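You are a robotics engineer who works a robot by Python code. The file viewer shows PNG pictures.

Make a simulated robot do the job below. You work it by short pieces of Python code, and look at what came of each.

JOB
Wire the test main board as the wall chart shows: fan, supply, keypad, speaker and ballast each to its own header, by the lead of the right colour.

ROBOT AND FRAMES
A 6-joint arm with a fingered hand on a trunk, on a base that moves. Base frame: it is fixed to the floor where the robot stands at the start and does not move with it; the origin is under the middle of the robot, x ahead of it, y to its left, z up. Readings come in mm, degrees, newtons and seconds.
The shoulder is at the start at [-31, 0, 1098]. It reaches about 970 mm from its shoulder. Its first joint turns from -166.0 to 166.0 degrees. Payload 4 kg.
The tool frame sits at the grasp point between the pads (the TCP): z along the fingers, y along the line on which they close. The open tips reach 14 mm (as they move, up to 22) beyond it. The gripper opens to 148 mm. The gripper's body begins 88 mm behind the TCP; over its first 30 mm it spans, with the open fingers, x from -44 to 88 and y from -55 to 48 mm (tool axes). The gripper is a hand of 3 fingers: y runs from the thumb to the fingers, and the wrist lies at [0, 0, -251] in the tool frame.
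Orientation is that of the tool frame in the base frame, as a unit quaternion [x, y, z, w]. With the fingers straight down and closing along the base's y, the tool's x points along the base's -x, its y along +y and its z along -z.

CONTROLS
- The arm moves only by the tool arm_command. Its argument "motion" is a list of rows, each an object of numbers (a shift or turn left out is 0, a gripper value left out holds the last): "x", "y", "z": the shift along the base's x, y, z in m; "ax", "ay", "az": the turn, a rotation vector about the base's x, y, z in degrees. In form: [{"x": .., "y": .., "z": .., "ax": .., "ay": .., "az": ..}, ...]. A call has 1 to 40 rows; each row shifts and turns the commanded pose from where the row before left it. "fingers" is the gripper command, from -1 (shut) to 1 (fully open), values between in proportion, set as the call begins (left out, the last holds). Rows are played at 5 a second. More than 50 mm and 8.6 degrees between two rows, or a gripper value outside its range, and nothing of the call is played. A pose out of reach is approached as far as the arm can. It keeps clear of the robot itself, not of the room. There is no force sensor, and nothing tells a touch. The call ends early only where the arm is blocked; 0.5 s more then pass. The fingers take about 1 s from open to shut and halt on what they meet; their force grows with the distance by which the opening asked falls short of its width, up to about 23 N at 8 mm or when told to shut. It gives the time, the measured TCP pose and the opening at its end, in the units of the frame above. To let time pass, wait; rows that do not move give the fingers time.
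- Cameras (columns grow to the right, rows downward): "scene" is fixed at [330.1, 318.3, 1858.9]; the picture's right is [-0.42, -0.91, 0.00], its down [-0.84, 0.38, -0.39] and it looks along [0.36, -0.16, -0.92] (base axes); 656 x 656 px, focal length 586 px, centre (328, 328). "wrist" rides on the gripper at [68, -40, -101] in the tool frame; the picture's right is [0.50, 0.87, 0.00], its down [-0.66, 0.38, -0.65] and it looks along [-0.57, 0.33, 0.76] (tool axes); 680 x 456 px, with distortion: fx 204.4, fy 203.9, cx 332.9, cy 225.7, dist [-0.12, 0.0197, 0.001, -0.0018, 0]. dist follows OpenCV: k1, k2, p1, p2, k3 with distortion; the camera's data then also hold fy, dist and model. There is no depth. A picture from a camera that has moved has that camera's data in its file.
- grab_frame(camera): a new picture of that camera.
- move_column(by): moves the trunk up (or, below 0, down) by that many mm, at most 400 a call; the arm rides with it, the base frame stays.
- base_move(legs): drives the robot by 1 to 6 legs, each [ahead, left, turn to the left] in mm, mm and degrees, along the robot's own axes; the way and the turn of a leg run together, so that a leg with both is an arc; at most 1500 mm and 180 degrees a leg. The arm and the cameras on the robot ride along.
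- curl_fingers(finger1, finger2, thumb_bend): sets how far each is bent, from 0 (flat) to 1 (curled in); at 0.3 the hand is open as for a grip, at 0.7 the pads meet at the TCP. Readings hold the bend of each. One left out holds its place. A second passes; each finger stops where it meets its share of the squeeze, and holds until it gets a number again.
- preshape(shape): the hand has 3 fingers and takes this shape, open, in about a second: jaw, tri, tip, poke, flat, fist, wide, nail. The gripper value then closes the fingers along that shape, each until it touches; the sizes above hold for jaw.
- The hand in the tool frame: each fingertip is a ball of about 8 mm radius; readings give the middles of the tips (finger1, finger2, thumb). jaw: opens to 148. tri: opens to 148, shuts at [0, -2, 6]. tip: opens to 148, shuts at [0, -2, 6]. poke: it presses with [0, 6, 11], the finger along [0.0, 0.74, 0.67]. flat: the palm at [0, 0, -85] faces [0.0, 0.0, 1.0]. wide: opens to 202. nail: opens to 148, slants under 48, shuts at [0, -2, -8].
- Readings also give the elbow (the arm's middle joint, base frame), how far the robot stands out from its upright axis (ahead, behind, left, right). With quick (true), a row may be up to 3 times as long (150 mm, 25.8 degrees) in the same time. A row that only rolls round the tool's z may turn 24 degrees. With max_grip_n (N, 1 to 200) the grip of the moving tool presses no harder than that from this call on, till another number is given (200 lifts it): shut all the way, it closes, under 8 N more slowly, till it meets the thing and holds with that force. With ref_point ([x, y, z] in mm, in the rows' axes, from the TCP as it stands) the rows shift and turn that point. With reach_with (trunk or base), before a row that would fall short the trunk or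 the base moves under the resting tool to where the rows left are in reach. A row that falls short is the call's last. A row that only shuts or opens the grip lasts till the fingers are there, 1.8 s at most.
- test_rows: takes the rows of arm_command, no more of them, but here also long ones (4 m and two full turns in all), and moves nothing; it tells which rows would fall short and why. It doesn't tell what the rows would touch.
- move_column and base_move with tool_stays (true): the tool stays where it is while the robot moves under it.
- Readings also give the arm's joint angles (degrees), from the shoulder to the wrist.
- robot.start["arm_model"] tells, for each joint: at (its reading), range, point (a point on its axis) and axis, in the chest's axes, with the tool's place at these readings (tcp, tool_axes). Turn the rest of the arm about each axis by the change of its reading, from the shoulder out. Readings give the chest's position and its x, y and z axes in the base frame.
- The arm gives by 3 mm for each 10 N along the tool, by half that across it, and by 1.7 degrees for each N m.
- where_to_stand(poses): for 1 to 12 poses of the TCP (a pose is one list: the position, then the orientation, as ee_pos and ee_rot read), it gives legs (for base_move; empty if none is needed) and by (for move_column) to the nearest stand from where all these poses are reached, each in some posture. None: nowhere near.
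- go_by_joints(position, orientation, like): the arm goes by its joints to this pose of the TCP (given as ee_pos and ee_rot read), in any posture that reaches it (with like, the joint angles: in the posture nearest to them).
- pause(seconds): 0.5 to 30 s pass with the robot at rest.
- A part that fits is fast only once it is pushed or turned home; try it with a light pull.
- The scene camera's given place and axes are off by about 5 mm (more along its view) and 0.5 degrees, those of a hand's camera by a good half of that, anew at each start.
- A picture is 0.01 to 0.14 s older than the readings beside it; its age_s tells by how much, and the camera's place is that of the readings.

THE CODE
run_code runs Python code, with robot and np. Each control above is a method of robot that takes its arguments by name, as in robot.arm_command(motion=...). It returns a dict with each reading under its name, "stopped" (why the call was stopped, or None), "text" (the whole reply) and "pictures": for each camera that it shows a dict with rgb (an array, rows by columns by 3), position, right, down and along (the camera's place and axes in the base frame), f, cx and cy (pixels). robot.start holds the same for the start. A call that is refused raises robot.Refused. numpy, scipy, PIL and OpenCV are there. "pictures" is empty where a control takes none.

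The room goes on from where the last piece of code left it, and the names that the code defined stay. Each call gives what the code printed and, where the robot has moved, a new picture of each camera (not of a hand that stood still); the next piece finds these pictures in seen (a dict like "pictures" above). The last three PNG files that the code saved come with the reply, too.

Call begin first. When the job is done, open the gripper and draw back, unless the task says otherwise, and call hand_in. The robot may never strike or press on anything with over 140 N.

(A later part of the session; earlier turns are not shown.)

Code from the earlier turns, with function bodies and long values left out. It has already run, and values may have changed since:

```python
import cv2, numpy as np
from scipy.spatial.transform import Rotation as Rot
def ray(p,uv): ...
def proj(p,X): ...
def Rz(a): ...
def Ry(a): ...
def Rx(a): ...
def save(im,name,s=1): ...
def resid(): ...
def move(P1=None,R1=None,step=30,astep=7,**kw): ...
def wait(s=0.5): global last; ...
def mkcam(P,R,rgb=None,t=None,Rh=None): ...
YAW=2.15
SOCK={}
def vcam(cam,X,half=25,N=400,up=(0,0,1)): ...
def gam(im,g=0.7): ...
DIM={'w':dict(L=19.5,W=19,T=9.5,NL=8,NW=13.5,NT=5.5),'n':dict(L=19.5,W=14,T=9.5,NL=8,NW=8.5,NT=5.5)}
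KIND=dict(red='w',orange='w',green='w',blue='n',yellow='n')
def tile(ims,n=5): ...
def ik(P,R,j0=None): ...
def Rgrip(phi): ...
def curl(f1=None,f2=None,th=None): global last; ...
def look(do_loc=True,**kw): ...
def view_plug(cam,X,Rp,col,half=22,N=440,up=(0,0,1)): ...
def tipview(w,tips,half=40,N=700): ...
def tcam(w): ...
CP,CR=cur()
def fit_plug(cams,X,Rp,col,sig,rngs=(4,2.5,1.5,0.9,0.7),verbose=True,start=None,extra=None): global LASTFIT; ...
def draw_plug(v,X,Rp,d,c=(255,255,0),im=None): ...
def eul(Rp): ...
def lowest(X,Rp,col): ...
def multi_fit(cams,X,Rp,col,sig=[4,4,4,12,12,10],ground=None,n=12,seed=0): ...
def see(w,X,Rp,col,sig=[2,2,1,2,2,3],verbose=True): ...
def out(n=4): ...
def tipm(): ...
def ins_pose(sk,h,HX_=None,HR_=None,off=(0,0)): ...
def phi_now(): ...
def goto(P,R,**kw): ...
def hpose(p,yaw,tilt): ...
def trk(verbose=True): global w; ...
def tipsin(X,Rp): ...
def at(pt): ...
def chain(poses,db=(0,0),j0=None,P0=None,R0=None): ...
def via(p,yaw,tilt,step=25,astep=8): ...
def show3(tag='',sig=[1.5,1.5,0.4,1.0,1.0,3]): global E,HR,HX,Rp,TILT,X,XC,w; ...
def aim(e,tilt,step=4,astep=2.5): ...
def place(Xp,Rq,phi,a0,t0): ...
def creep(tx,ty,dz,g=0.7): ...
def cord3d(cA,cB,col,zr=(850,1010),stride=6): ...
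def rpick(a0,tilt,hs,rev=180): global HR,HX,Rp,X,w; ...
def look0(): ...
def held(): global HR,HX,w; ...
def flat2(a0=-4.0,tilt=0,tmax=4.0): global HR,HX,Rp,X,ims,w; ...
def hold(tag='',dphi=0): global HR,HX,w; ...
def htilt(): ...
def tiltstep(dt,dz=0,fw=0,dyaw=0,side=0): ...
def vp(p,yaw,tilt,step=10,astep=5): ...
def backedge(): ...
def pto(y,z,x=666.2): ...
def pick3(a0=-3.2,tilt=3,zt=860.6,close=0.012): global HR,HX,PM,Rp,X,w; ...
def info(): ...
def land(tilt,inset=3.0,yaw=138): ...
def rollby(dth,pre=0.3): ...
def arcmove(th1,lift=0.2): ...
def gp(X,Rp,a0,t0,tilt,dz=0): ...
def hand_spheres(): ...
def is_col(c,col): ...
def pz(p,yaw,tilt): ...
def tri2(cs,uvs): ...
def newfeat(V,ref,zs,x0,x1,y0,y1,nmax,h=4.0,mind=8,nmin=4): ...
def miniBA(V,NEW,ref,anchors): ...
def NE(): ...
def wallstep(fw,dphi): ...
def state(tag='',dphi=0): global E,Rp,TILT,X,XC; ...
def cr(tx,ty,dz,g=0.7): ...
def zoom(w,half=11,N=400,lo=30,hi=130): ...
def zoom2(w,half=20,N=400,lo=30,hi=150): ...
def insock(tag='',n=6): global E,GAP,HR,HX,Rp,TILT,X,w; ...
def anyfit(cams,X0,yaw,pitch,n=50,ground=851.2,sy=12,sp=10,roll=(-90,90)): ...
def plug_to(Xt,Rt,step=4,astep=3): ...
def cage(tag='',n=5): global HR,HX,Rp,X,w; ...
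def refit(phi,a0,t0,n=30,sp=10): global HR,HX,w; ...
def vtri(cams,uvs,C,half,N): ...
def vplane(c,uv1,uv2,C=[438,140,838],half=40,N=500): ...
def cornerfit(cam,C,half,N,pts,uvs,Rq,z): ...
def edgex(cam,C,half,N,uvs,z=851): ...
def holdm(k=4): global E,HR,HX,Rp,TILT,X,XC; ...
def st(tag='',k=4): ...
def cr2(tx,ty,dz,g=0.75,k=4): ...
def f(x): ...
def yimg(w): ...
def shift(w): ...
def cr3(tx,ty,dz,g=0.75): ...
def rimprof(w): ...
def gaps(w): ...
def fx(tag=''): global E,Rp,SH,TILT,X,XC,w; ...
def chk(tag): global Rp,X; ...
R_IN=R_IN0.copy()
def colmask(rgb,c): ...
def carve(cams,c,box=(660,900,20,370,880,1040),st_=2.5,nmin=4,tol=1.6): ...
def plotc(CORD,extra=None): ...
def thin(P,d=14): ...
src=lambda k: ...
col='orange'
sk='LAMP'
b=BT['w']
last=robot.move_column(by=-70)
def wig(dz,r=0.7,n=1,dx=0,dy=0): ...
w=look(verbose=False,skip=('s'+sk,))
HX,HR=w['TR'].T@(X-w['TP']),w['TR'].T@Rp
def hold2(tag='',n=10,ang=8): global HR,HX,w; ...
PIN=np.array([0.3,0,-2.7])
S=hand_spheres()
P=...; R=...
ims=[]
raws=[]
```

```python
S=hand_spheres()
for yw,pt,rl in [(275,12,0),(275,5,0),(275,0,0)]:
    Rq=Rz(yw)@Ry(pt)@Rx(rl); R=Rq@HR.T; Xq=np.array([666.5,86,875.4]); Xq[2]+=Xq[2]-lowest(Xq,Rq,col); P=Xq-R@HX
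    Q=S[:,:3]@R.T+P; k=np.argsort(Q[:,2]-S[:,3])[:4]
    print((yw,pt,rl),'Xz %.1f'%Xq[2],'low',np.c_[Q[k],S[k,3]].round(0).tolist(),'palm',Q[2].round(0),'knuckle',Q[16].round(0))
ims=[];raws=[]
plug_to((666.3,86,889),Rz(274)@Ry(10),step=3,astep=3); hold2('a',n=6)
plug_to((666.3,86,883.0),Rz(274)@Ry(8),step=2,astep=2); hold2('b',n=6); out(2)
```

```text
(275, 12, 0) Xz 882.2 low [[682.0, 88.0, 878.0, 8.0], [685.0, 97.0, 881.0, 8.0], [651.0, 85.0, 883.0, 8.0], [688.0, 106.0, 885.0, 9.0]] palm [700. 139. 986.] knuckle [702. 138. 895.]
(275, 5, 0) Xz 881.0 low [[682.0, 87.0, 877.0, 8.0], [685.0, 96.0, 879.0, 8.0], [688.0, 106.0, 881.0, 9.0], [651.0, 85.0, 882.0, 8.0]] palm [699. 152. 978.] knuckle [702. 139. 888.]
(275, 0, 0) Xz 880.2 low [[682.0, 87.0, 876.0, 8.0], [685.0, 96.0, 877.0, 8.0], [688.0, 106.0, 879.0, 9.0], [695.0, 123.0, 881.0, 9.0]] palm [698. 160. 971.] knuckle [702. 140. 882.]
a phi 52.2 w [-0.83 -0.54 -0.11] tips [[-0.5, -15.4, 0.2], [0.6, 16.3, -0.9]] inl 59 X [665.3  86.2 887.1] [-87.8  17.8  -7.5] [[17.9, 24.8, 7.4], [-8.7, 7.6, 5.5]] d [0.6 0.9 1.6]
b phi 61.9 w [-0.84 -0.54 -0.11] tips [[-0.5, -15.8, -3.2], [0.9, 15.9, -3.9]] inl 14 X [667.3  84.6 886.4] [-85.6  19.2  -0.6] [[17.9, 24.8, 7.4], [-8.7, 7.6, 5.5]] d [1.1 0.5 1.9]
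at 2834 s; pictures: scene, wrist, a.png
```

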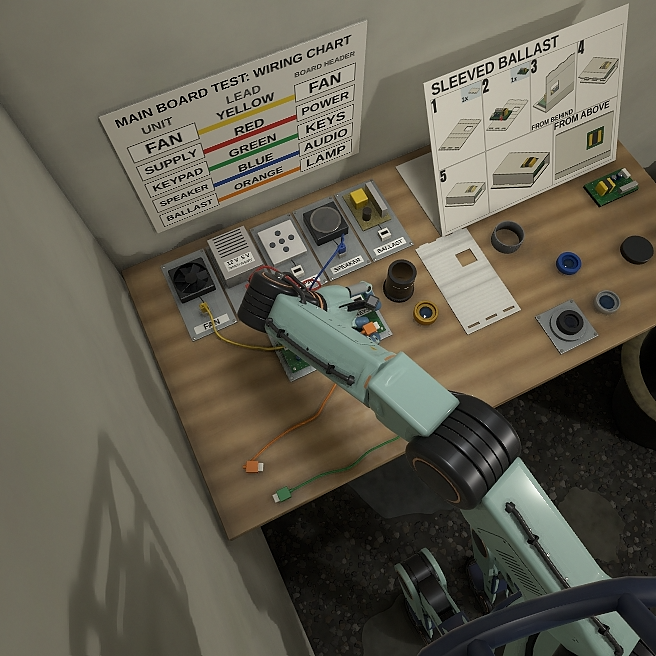

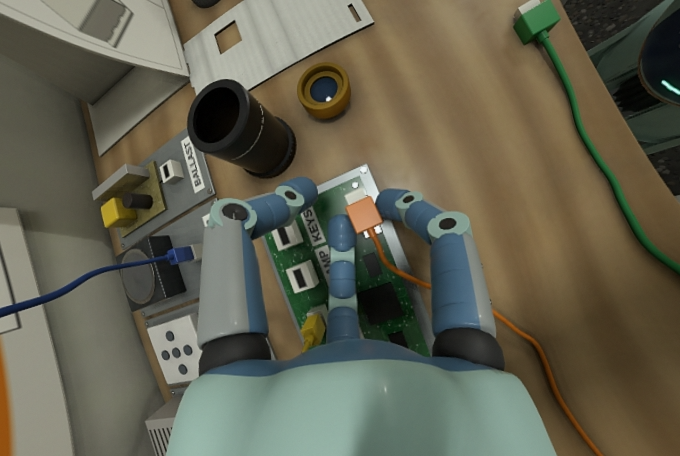

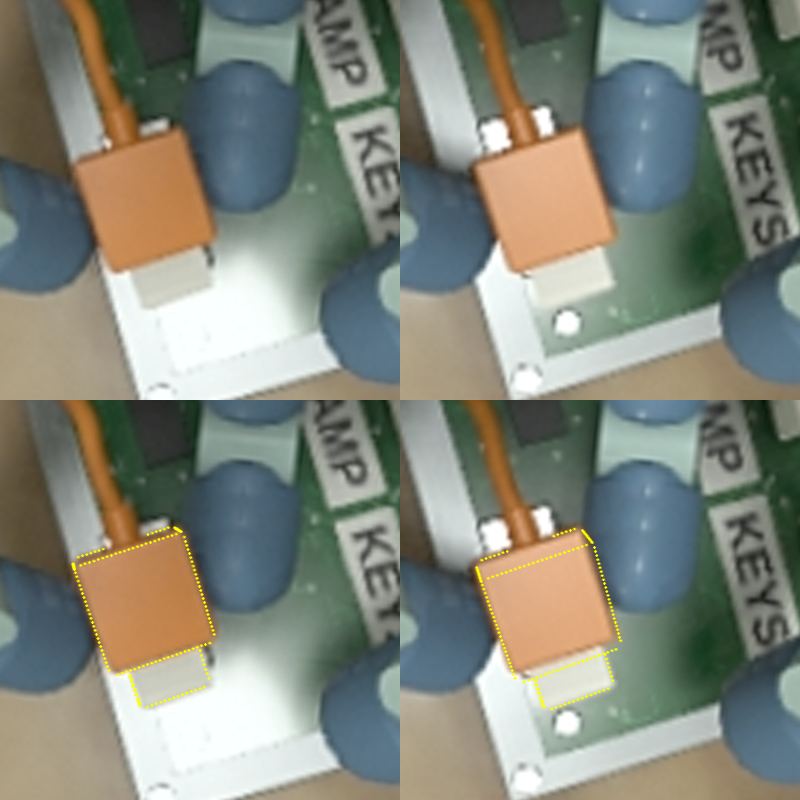

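```python
wv=np.array([-0.81,-0.565,-0.16]); wv/=np.linalg.norm(wv)
def mkHR(wv,phi):
    a=np.array([0,-np.cos(np.radians(phi)),np.sin(np.radians(phi))]); a[0]=-(a@wv)/wv[0]; a/=np.linalg.norm(a); return np.stack([a,wv,np.cross(a,wv)],1)
HR=mkHR(wv,44.4); HX=tipm()-HR@[-0.1,0,-1.9]; PIN[:]=[-0.1,0,-1.9]
print(at(HX).round(1),eul(w['TR']@HR),lowest(at(HX),w['TR']@HR,col),[at(np.array(t)).round(1) for t in last['fingertips']],resid().round(1))
Q=hand_spheres()[:,:3]@w['TR'].T+w['TP']; print(Q[[2,14,15,16,17,18]].round(0))
save(view_plug(tcam(w),HX,HR,col,24,500,(0,0,-1)),'a.png')
```

```text
[667.1  85.4 884.9] [-85.    0.1   3.2] 879.5639513932265 [array([651.4,  84.8, 883.7]), array([683.1,  86.3, 882.3]), array([695.9,  61.1, 903.6])] [ 0.6  2.4  2.1 -0.1  0.   0.1]
[[688. 158. 980.]
 [689. 105. 887.]
 [696. 122. 889.]
 [702. 139. 892.]
 [702. 148. 906.]
 [702. 157. 921.]]
at 2834 s; pictures: a.png
```

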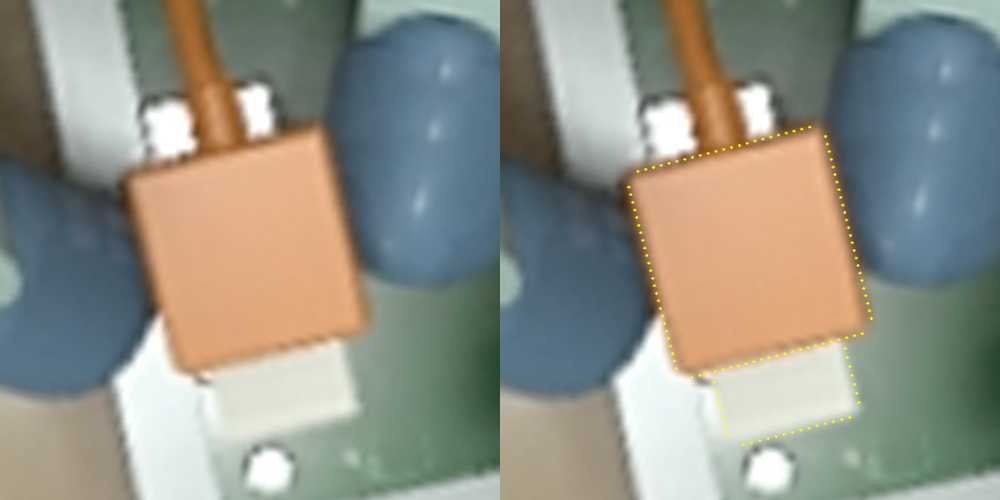

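```python
move(CP+[-0.5,0.5,-2.2],step=1.5); wait(); w=look(verbose=False); print(at(HX).round(1),w['d'].round(1)); A=view_plug(tcam(w),HX,HR,col,24,400,(0,0,-1))
move(CP+[0,0,880.9-at(HX)[2]],step=1.5); wait(); w=look(verbose=False); print(at(HX).round(1),w['d'].round(1)); B=view_plug(tcam(w),HX,HR,col,24,400,(0,0,-1))
X,Rp=at(HX),w['TR']@HR
curl(0.56,0.59,0.6); wait(); w=look(verbose=False); print(last['fingertips']); C=view_plug(w['cam'],X,Rp,col,24,400)
save(np.vstack([A,B,C]),'a.png')
```

```text
[667.2  85.6 882.7] [ 1.7  0.1  1.9 -0.1 -0.1  0. ]
[667.   86.3 880.7] [ 1.5  0.9  1.7 -0.2 -0.1  0. ]
[[28.5, 17.7, 5.1], [-23.4, 14.1, 5.1], [0.5, -26.5, 5.6]]
at 2839 s; pictures: scene, wrist, a.png
```

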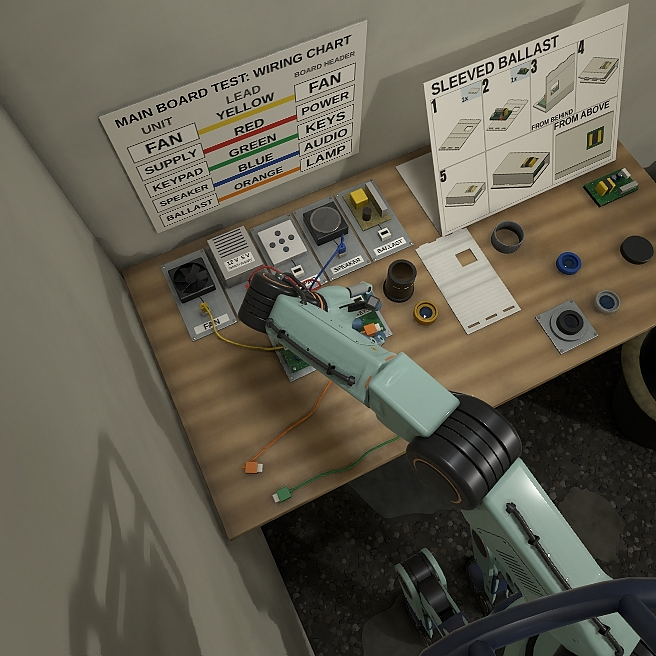

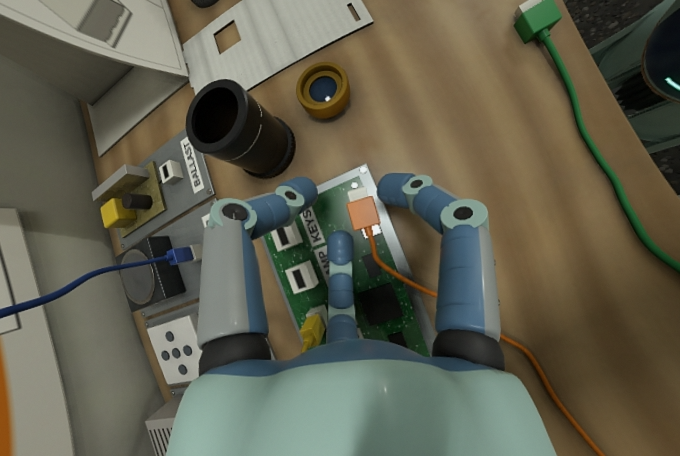

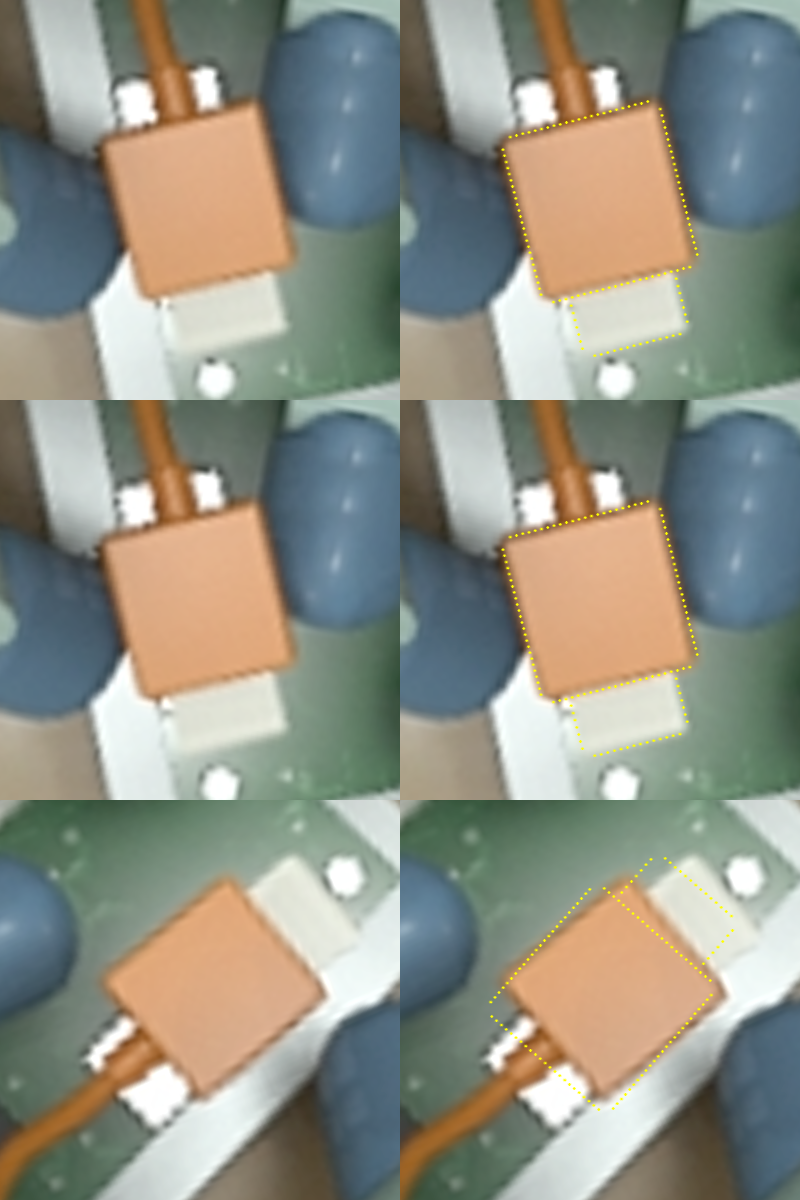

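```python
XB,RB=np.array([667,84,880.8]),Rz(264)
move(CP+[0,4,14],step=4); curl(0.6,0.6,0.6); move(CP+[-10,0,30],step=10)
vp((650,100,950),250,5,step=12,astep=6); vp((660,110,950),200,-20,step=12,astep=6); VW=[];Wv=[]
for a in [((680,125,945),185,-30),((690,85,940),170,-30),((670,150,950),215,-25)]:
    vp(*a,step=12,astep=6); wait(); w=look(); VW.append(w); v=vcam(w['cam'],[722,160,905],45,500); Wv.append(gam(v['rgb'],0.8))
save(tile(Wv,3),'a.png')
```

```text
no features
loc [-1.04  2.65  2.46 -0.06  0.08 -0.11] inl 41 / 46 med 0.12
loc [ 0.63  2.47  1.72  0.03 -0.16 -0.04] inl 28 / 33 med 0.12
at 2853 s; pictures: scene, wrist, a.png
```

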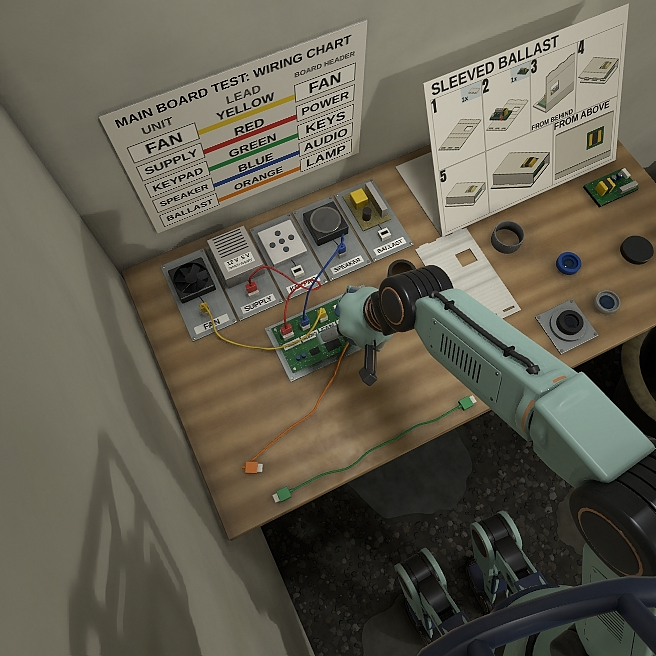

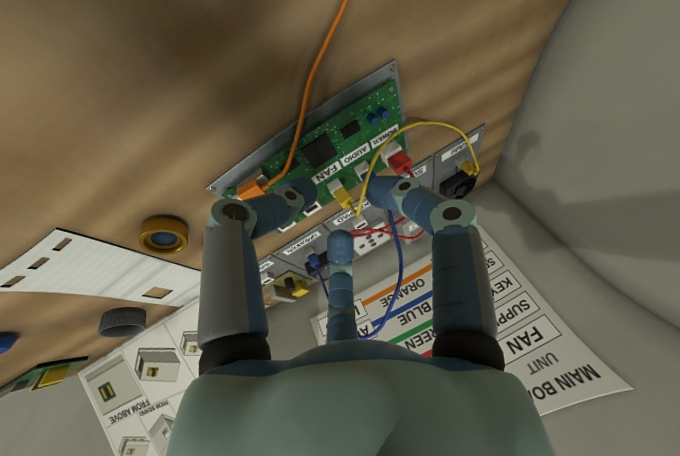

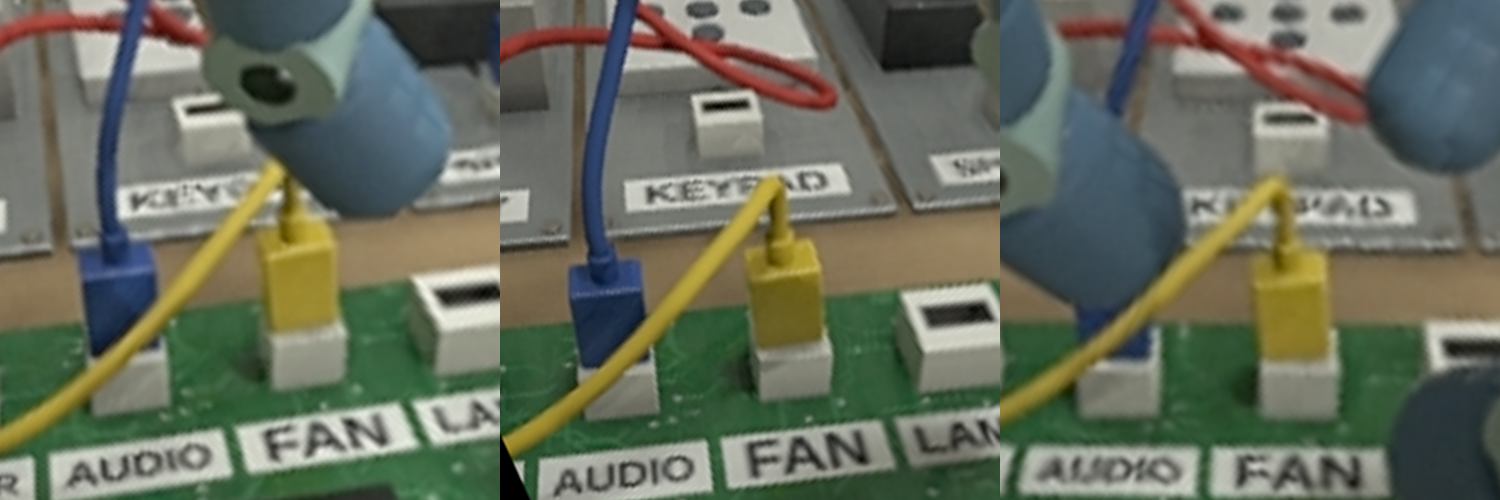

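```python
ST=vtri([v_['cam'] for v_ in VW],[(284,168),(275,186),(274,187)],[722,160,905],45,500); print('stub top',ST.round(1))
# finger 1 joints from pictures in the firm pinch: axle pixels, lying in the finger's plane offset 9 mm to the camera side
tc=mkcam(np.zeros(3),np.eye(3),w['rgb']); u=np.array([0.866,0.5,0]); n_=np.array([0.5,-0.866,0])
for nm,px in (('distal',(386,190)),('knuckle',(432,217)),('base',(462,352))):
    d=ray(tc,np.array([px],float))[0]; o=np.array(tc['position']); s=(8.5-o@n_)/(d@n_); p=o+s*d; print(nm,'r %.1f z %.1f'%(p@u,p[2]))
```

```text
stub top [713.5 156.  925.1]
distal r 33.4 z -7.1
knuckle r 47.1 z -39.6
base r 37.9 z -89.8
at 2853 s; pictures: none, as the robot has not moved
```

```python
for c,uv in zip([v_['cam'] for v_ in VW],[(284,168),(275,186),(274,187)]):
    v=vcam(c,[722,160,905],45,500); d=ray(v,np.array([uv],float))[0]; o=np.array(c['position']); s=((SOCK['FAN'][:2]-o[:2])@d[:2])/(d[:2]@d[:2]); print((o+s*d).round(1))
def fchain(rt=16.5):
    u=np.array([0.866,0.5,0]); J=[u*rt+[0,-1,6],u*(rt+17)+[0,0,-7],u*(rt*0.45+39.7)+[0,0,-39.6],u*38+[0,0,-90]]; R_=[8.5,9,10,11]; S=[]
    for i in range(3):
        for s in np.linspace(0,1,9)[:-1]: S.append(np.r_[J[i]*(1-s)+J[i+1]*s,R_[i]*(1-s)+R_[i+1]*s])
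    return np.array(S)
def nb_clear(sk,nb,phi,a0,depth,top,rt=16.5,W=13.9):
    R=R_IN@Rgrip(phi).T; pin=SOCK[sk]+[0,0,17.68-depth-a0]; S=fchain(rt); Q=(S[:,:3]-[0,7.2,6])@R.T+pin; c=SOCK[nb]
    d1=np.hypot(np.hypot(Q[:,0]-c[0],Q[:,1]-c[1]),np.maximum(Q[:,2]-top,0))-2.3-S[:,3]
    L=(Q-c)@Rz(YAW); d2=np.linalg.norm(np.maximum(np.abs(L-[0,0,10])-[4.8,W/2,10],0),axis=1)-S[:,3]
    return round(float(d1.min()),1),round(float(d2.min()),1)
for phi in (45,55,65,75,90):
    print(phi,[nb_clear('LAMP','FAN',phi,a0,dp,914) for a0,dp in ((-5.5,0),(-5.5,2),(-5.5,4),(-2,4),(-7,4))])
print('earlier AUDIO',[nb_clear('AUDIO','POWER',57,a0,dp,914,13.5,18.9) for a0,dp in ((-5.5,0),(-5.5,2),(-5.5,4))])
```

```text
[730.  152.3 916.6]
[730.2 154.4 912.8]
[729.5 155.9 913.6]
45 [(-3.6, 4.6), (-3.6, 3.3), (-3.9, 1.8), (-3.9, -0.6), (-3.7, 2.9)]
55 [(-3.9, 4.7), (-4.8, 3.3), (-5.4, 1.9), (-6.2, -0.5), (-5.0, 3.0)]
65 [(-3.5, 4.6), (-4.6, 3.2), (-5.1, 1.8), (-6.8, -0.7), (-4.8, 2.9)]
75 [(-2.3, 4.4), (-3.0, 2.9), (-3.4, 1.5), (-4.5, -1.0), (-3.1, 2.6)]
90 [(0.7, 3.7), (0.5, 2.2), (0.5, 0.7), (0.5, -1.7), (0.5, 1.8)]
earlier AUDIO [(-2.1, 4.1), (-2.8, 2.7), (-3.2, 1.3)]
at 2853 s; pictures: none, as the robot has not moved
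```

```python
ims=[]; curl(b-0.026,b-0.026,0.6)
vp((660,105,945),225,-10,step=12,astep=6); vp((662,98,930),258,20,step=12,astep=6); vp((666,94,900),264,40,step=8,astep=5); wait(); w=look()
X,Rp=multi_fit(w['cam'],XB,RB,col,sig=[3,3,1.5,4,4,8],n=10); print(tipsin(X,Rp))
save(view_plug(w['cam'],X,Rp,col,36,500),'a.png')
```

```text
loc [ 1.53  1.54  1.78  0.09 -0.02  0.16] inl 23 / 26 med 0.10
multi [666.1  84.7 880.6] [-94.    0.9   0.8] (76, 108) lowest 875.5
[[-12.7, -20.3, 17.0], [-10.7, 22.1, 17.3]]
at 2859 s; pictures: scene, wrist, a.png
```

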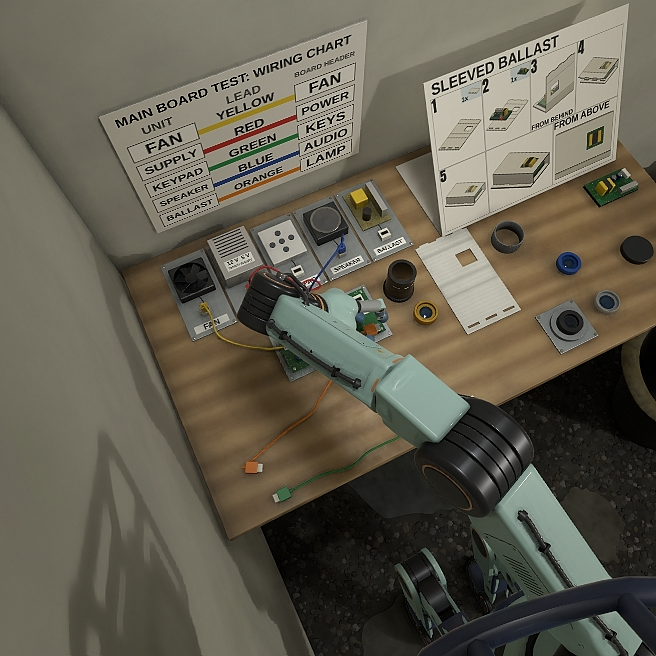

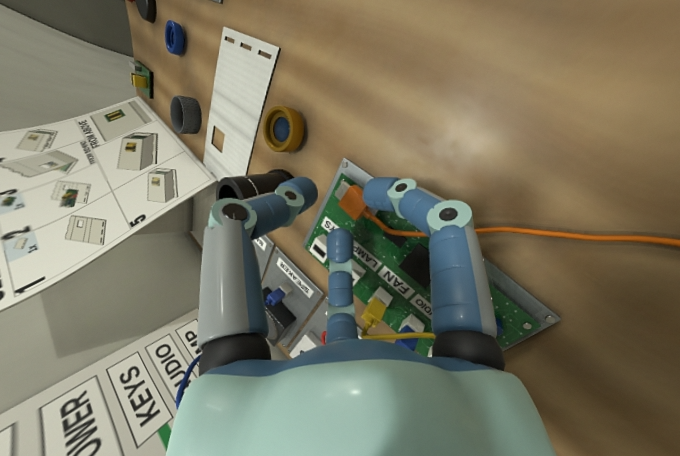

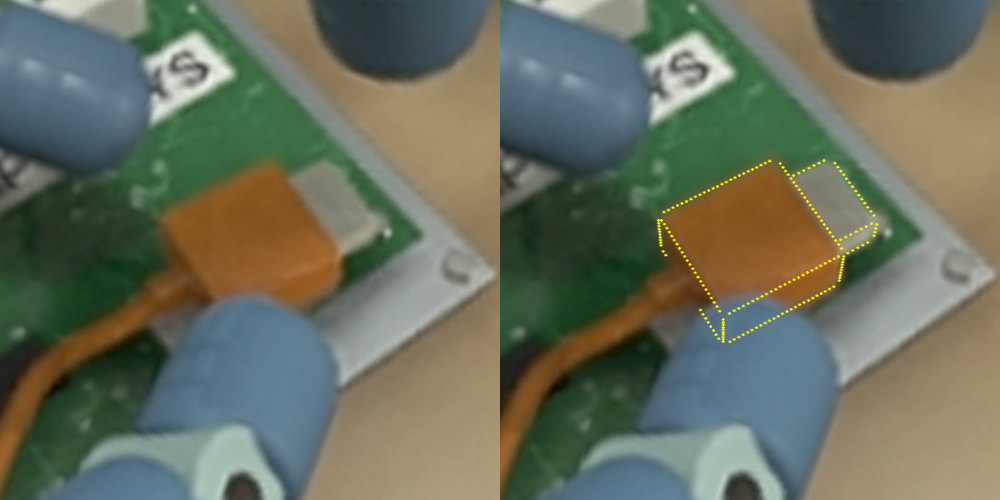

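```python
ims=[]
place(X,Rz(267),54,-7.5,8); w=look(verbose=False); X,Rp=see(w,X,Rp,col,sig=[2,2,1,3,3,3]); print(tipsin(X,Rp),w['nf'])
place(X,Rz(267),61,-7.2,1.5); w=look(verbose=False); X,Rp=see(w,X,Rp,col,sig=[2,2,1,3,3,3]); print(tipsin(X,Rp),w['nf'],resid().round(1))
curl(b-0.008,b-0.008,0.6); wait(); w=look(verbose=False); X,Rp=see(w,X,Rp,col,sig=[2,2,1,3,3,3]); print(tipsin(X,Rp),last['fingertips'][:2])
for i in range(3):
    e=eul(Rp); place(X,Rz(e[0]+0.5),61,-5.8,-2.0); w=look(verbose=False); X,Rp=see(w,X,Rp,col,sig=[2,2,1,3,3,3]); tp=np.array(tipsin(X,Rp)); print(tp.tolist(),last['fingertips'][:2],resid().round(1))
    if np.abs(tp.mean(0)-[-5.8,0,-2.0]).max()<0.7: break
HX,HR=w['TR'].T@(X-w['TP']),w['TR'].T@Rp
save(view_plug(w['cam'],X,Rp,col,30,440),'b.png')
```

```text
see [665.7  85.  880.9] [-93.2   0.3   2.3] 109 122
[[-6.8, -21.9, 8.3], [-6.5, 20.5, 7.6]] 14
  see [665.7  85.3 880.5] [-93.2   0.4   2.7] 115 131
[[-7.4, -20.4, 2.4], [-7.3, 22.0, 1.4]] 10 [ 0.5  1.6  2.  -0.  -0.   0.2]
  see [665.9  85.2 880.4] [-93.4   0.3   2.8] 120 127
[[-6.9, -19.8, 3.8], [-6.9, 20.4, 1.9]] [[20.2, 11.1, 5.6], [-20.0, 10.9, 5.8]]
  see [665.6  85.5 880.4] [-93.    1.3   2.3] 109 134
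[[-5.8, -20.3, -1.4], [-5.6, 19.9, -3.0]] [[20.2, 11.1, 5.6], [-20.0, 10.9, 5.8]] [ 0.4  1.6  2.8 -0.   0.1  0.1]
at 2866 s; pictures: scene, wrist, b.png
```

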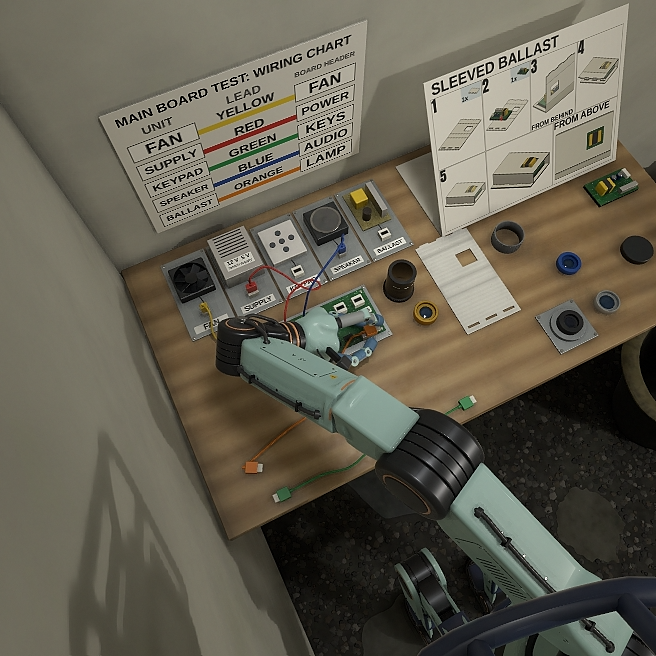

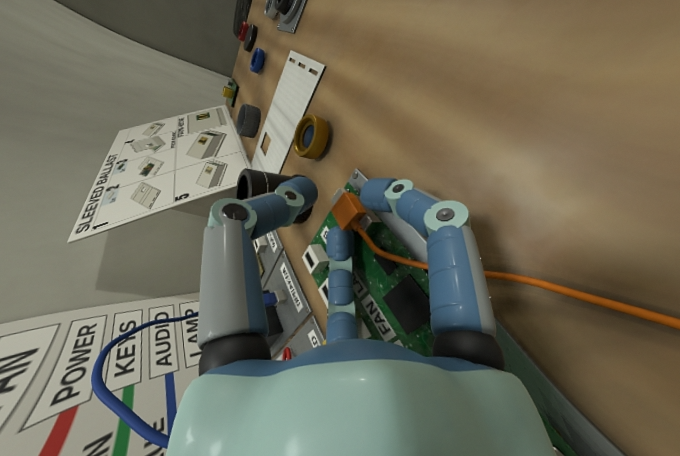

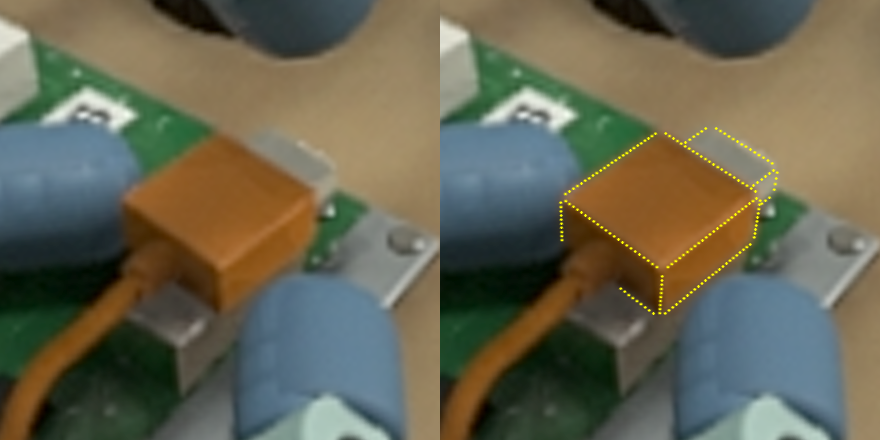

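```python
ims=[];raws=[]; move(CP+[0.6,0,0.2])
curl(b+0.028,b+0.028,0.6); wait(); HX=HX+[0,-1.2,0]; trk(); print(last['bend'],last['fingertips'][:2])
move(CP+[0,0,12],step=4); wait(); PIN[:]=[-6,0,1]; hold2('up'); out(1)
```

```text
X [ 1.2  3.  12.1] phi 47.0 w [-0.99 -0.1  -0.01] inl 78 / 107 tips [[-7.4, -13.0, 1.1], [-7.9, 13.9, 0.2]]
[0.66, 0.66, 0.6] [[13.8, 8.5, 6.1], [-13.1, 6.8, 6.0]]
up phi 46.4 w [-1.   -0.09 -0.  ] tips [[-6.6, -12.6, 0.7], [-7.3, 14.3, 0.1]] inl 98 X [664.8  82.2 893.5] [-96.9 -14.6   4.9] [[13.8, 8.5, 6.1], [-13.1, 6.8, 6.0]] d [1.  1.3 1. ]
Traceback (most recent call last):
  File "code529", line 3, in <module>
    move(CP+[0,0,12],step=4); wait(); PIN[:]=[-6,0,1]; hold2('up'); out(1)
                                                                    ~~~^^^
  File "code73", line 4, in out
    def out(n=4): save(np.vstack([np.vstack([tile(raws[i:i+n],n),tile(ims[i:i+n],n)]) for i in range(0,len(ims),n)]),'a.png')
                                             ~~~~^^^^^^^^^^^^^^^
  File "code20", line 94, in tile
    return np.vstack([np.hstack(ims[i:i+n]) for i in range(0,len(ims),n)])
           ~~~~~~~~~^^^^^^^^^^^^^^^^^^^^^^^^^^^^^^^^^^^^^^^^^^^^^^^^^^^^^^
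ValueError: need at least one array to concatenate
at 2874 s; pictures: scene, wrist
```

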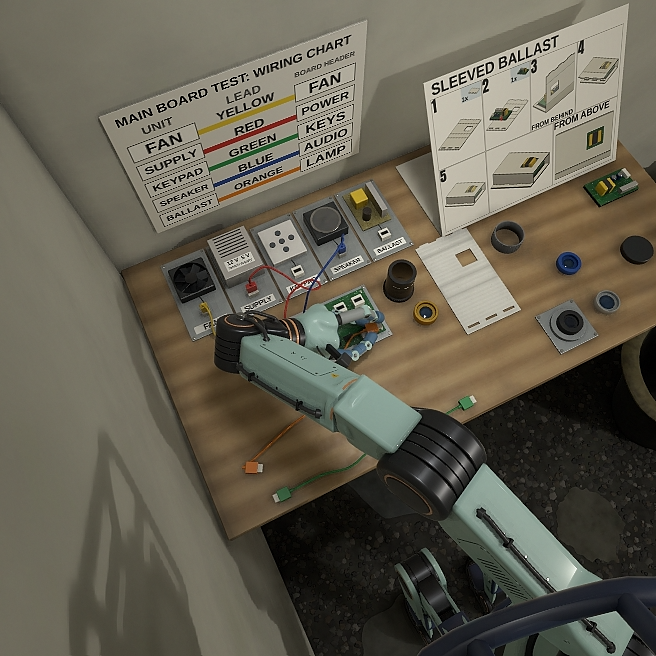

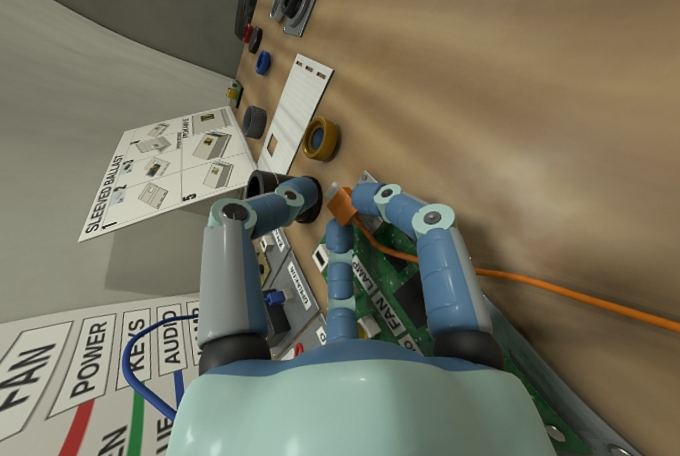

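```python
save(np.hstack([view_plug(tcam(w),HX,HR,col,24,500,(0,0,-1)),tipview(w,last['fingertips'][:2],24,500)]),'a.png')
for phi,a0 in ((46,-7),(50,-7),(55,-5.5)):
    print(phi,[nb_clear('LAMP','FAN',phi,a0,dp,914,15.5) for dp in (0,2,4)])
P,R=ins_pose(sk,-4); Q=hand_spheres()[:,:3]@R.T+P; print(Q[19:].round(0).tolist(),Q[:5].round(0).tolist())
```

```text
46 [(-2.5, 6.0), (-2.8, 4.7), (-3.1, 3.3)]
50 [(-2.7, 6.1), (-3.0, 4.7), (-3.7, 3.3)]
55 [(-3.2, 5.1), (-4.1, 3.7), (-4.6, 2.3)]
[[706.0, 110.0, 873.0], [697.0, 109.0, 876.0], [689.0, 108.0, 879.0], [672.0, 106.0, 882.0], [656.0, 104.0, 885.0], [648.0, 105.0, 901.0], [640.0, 105.0, 917.0]] [[606.0, 178.0, 934.0], [607.0, 159.0, 955.0], [642.0, 109.0, 979.0], [604.0, 108.0, 1018.0], [548.0, 105.0, 1077.0]]
at 2874 s; pictures: a.png
```

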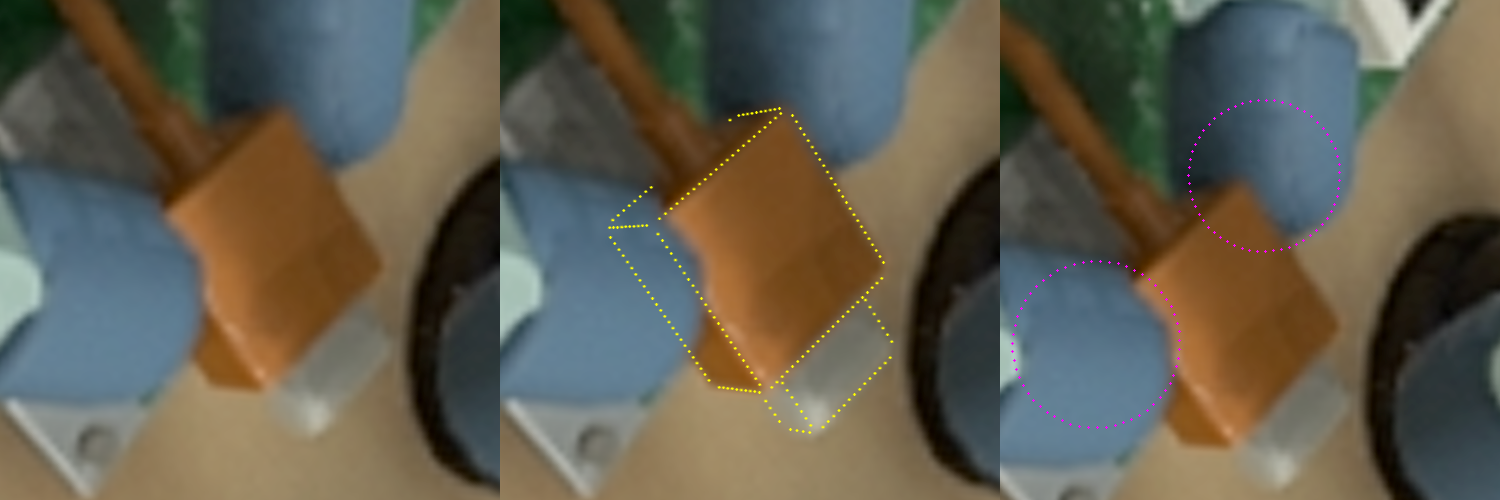

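```python
ims=[];raws=[]
for p in [((662,100,935),268,45),((660,105,950),255,15),((655,105,950),232,-10),((660,105,945),205,-25),((680,108,937),185,-40)]: via(*p)
wait(); hold2('swing',n=6); ims=[];raws=[]; YS=[]
def ysnap(nb='FAN'):
    v=vcam(w['cam'],SOCK[nb]+[0,-6,26],26,400); im=gam(v['rgb'],0.8).copy()
    for z in (20,38): u=proj(v,SOCK[nb]+[0,0,z])[0]; cv2.drawMarker(im,(int(u[0]),int(u[1])),(255,0,255),0,10)
    YS.append(im)
goto(*ins_pose(sk,22,off=(-18,-3)),step=12); wait(); show3('pre'); ysnap()
aim((0,0,10),(3,2,0)); show3('over'); ysnap()
aim((-0.3,0.1,4.5),(4,3,0)); show3('h4'); ysnap()
aim((-0.3,0.1,1.6),(4,3,0),step=2); show3('h1.6'); ysnap()
out(4); save(tile(YS,4),'b.png')
```

```text
swing phi 41.8 w [-1.   -0.04 -0.03] tips [[-5.2, -12.5, 0.2], [-4.2, 14.4, 0.2]] inl 79 X [678.1 109.4 932.2] [-179.1   81.7   -1.3] [[13.8, 8.5, 6.1], [-13.1, 6.8, 6.0]] d [-0.4  1.7  0.9]
pre E [-18.04  -3.09  22.7 ] ifrim [ 31.87 -28.63] tilt [0.3 0.3 0.3] tips [[-4.4, -12.3, 0.2], [-3.7, 14.6, 0.3]] inl 61 elev 22 d [-0.3  0.6  1. ]
over E [0.52 1.6  9.94] ifrim [20.17 -8.32] tilt [ 2.2  0.7 -0.1] tips [[-4.4, -12.3, 0.2], [-3.3, 14.6, 0.3]] inl 80 elev 24 d [-0.3  2.6  0.6]
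off by [-0.3  2.6  4.1 -0.4 -1.5 -0. ]
h4 E [ 0.57 -0.22  6.39] ifrim [11.84 -5.81] tilt [3.8 2.1 0.3] tips [[-4.4, -12.5, 0.1], [-3.2, 14.4, 0.4]] inl 73 elev 27 d [0.3 2.6 2.5]
off by [ 2.   1.8  2.4 -1.  -0.9 -0.3]
h1.6 E [-1.01 -3.33  0.55] ifrim [-0.08 -3.84] tilt [-2.7  2.6 -0.3] tips [[-6.6, -12.7, -0.6], [-2.6, 12.9, 0.1]] inl 48 elev 27 d [-0.3  2.1  1.9]
at 2909 s; pictures: scene, wrist, a.png, b.png
```

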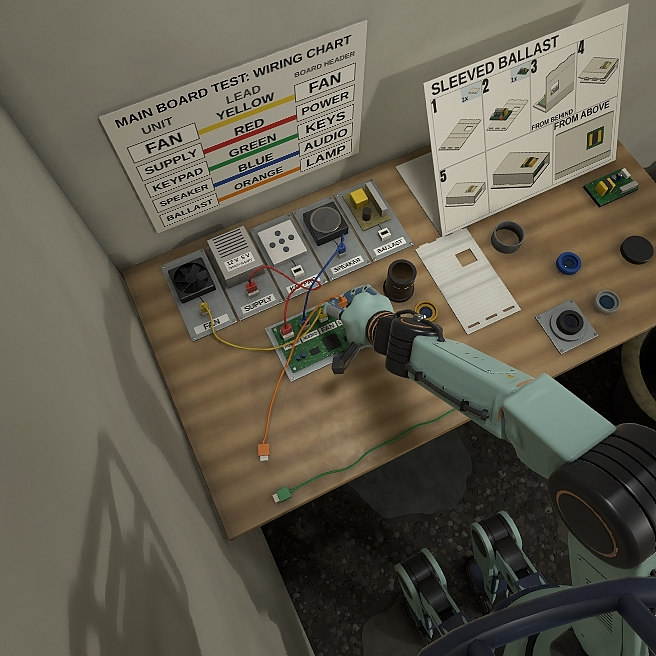

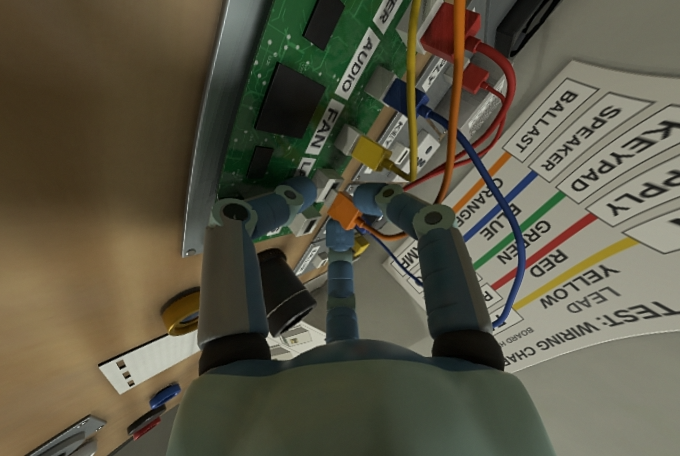

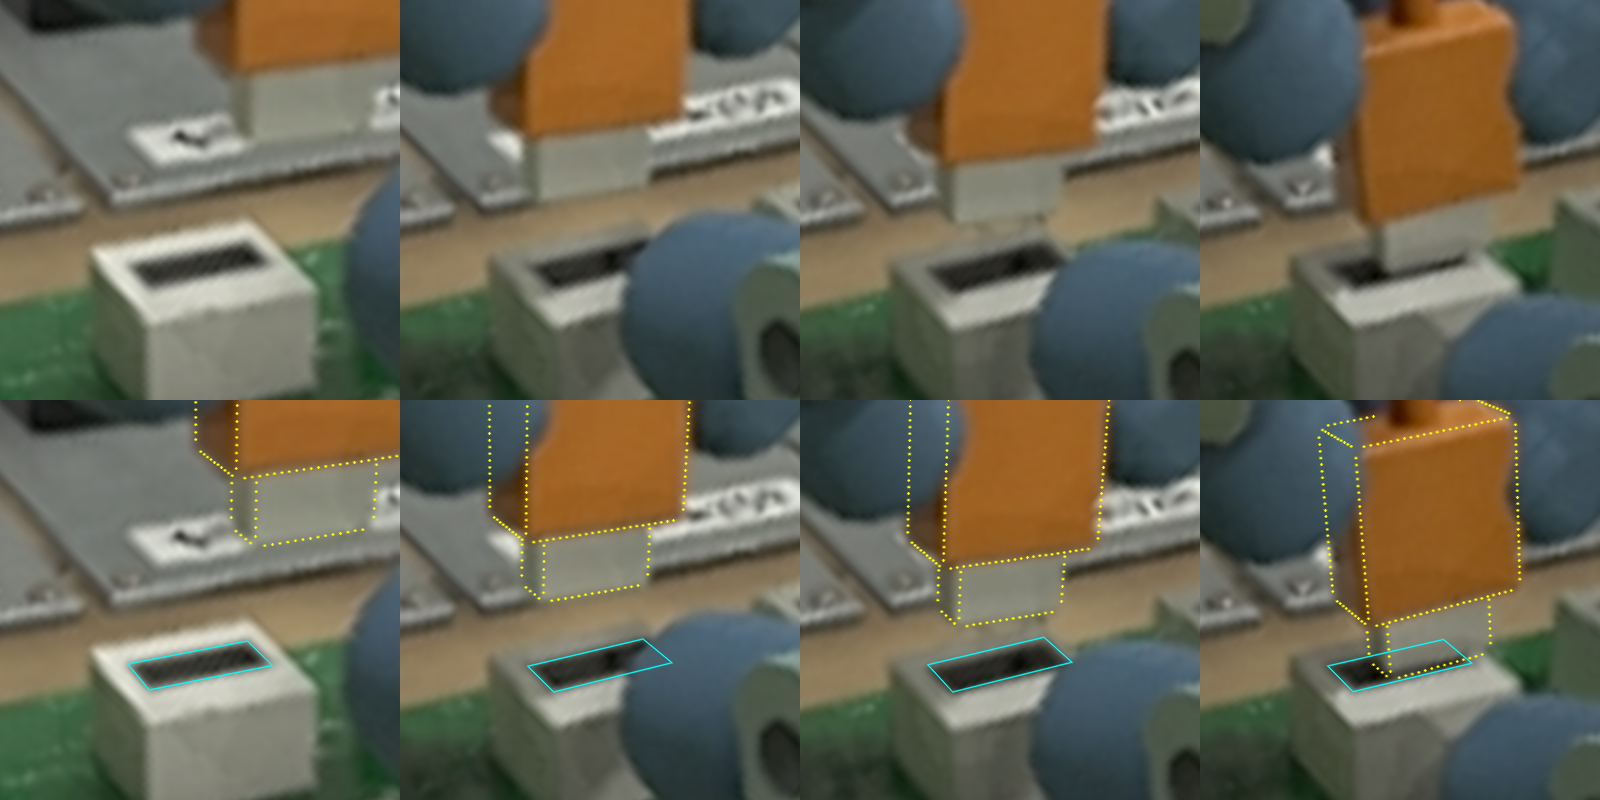

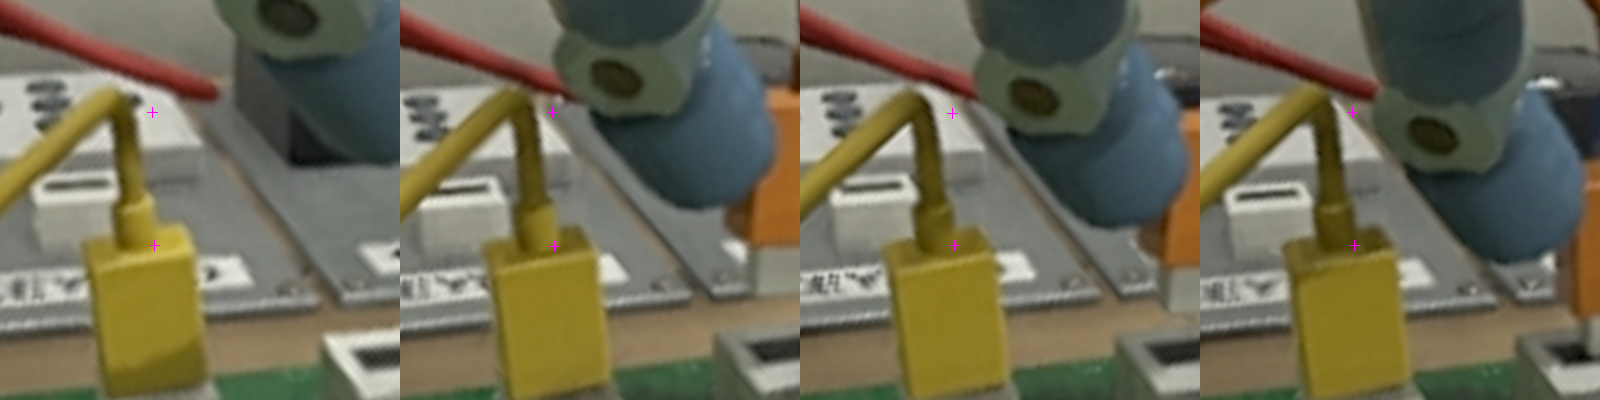

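```python
print(last['joint angles'],last['trunk travel left (down, up)'],last['chest position'])
move(CP+[-2,0,8],step=2); wait(); print(last['joint angles'],resid().round(1)); ims=[];raws=[]; PIN[:]=[-4,0,0.2]; hold2('up'); out(1)
for dz in (-120,-60,0,60,120):
    P,R=ins_pose(sk,0); print(dz,[ik(P-[dx,0,dz],R,np.array([-9,15,0,101,-14,15*s_,17.]))[0].round(0).tolist() for dx,s_ in ((0,1),(-100,1),(100,1))])
```

```text
[-8.0, 14.2, 0.0, 108.1, -58.2, 2.4, 63.0] [-120.0, 196.0] [49.7, 18.8, 975.7]
off by [ 0.8  2.1  3.9 -0.9 -0.9 -0.4]
[-8.1, 13.2, 0.0, 108.1, -45.6, 3.1, 50.5] [ 0.8  2.1  3.8 -0.9 -0.9 -0.4]
up phi 50.3 w [-0.98  0.16 -0.14] tips [[-6.6, -13.6, -1.8], [-0.7, 11.8, -0.3]] inl 78 X [728.3 110.4 902.8] [-58.2  80.5 116.6] [[13.9, 7.8, 6.0], [-12.2, 7.1, 5.9]] d [-0.2  1.9  2.2]
-120 [[-6.0, 7.0, 0.0, 96.0, 9.0, 25.0, 4.0], [-5.0, 22.0, 0.0, 71.0, 9.0, 35.0, 4.0], [-8.0, -7.0, 0.0, 115.0, 7.0, 20.0, 7.0]]
-60 [[-6.0, 10.0, 0.0, 101.0, 14.0, 16.0, -2.0], [-5.0, 25.0, 0.0, 77.0, 12.0, 26.0, 1.0], [-8.0, -3.0, 0.0, 120.0, 14.0, 10.0, -1.0]]
0 [[-6.0, 15.0, 0.0, 105.0, 30.0, 9.0, -17.0], [-5.0, 28.0, 0.0, 81.0, 16.0, 19.0, -4.0], [-8.0, 3.0, 0.0, 124.0, -87.0, -3.0, 100.0]]
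60 [[-6.0, 21.0, 0.0, 107.0, -82.0, -4.0, 94.0], [-5.0, 33.0, 0.0, 83.0, 26.0, 12.0, -14.0], [-8.0, 10.0, 0.0, 127.0, -16.0, -10.0, 29.0]]
120 [[-6.0, 27.0, 0.0, 108.0, -29.0, -9.0, 41.0], [-5.0, 38.0, 0.0, 84.0, -132.0, -7.0, 144.0], [-7.0, 19.0, 0.0, 128.0, -9.0, -19.0, 22.0]]
at 2911 s; pictures: scene, wrist, a.png
```

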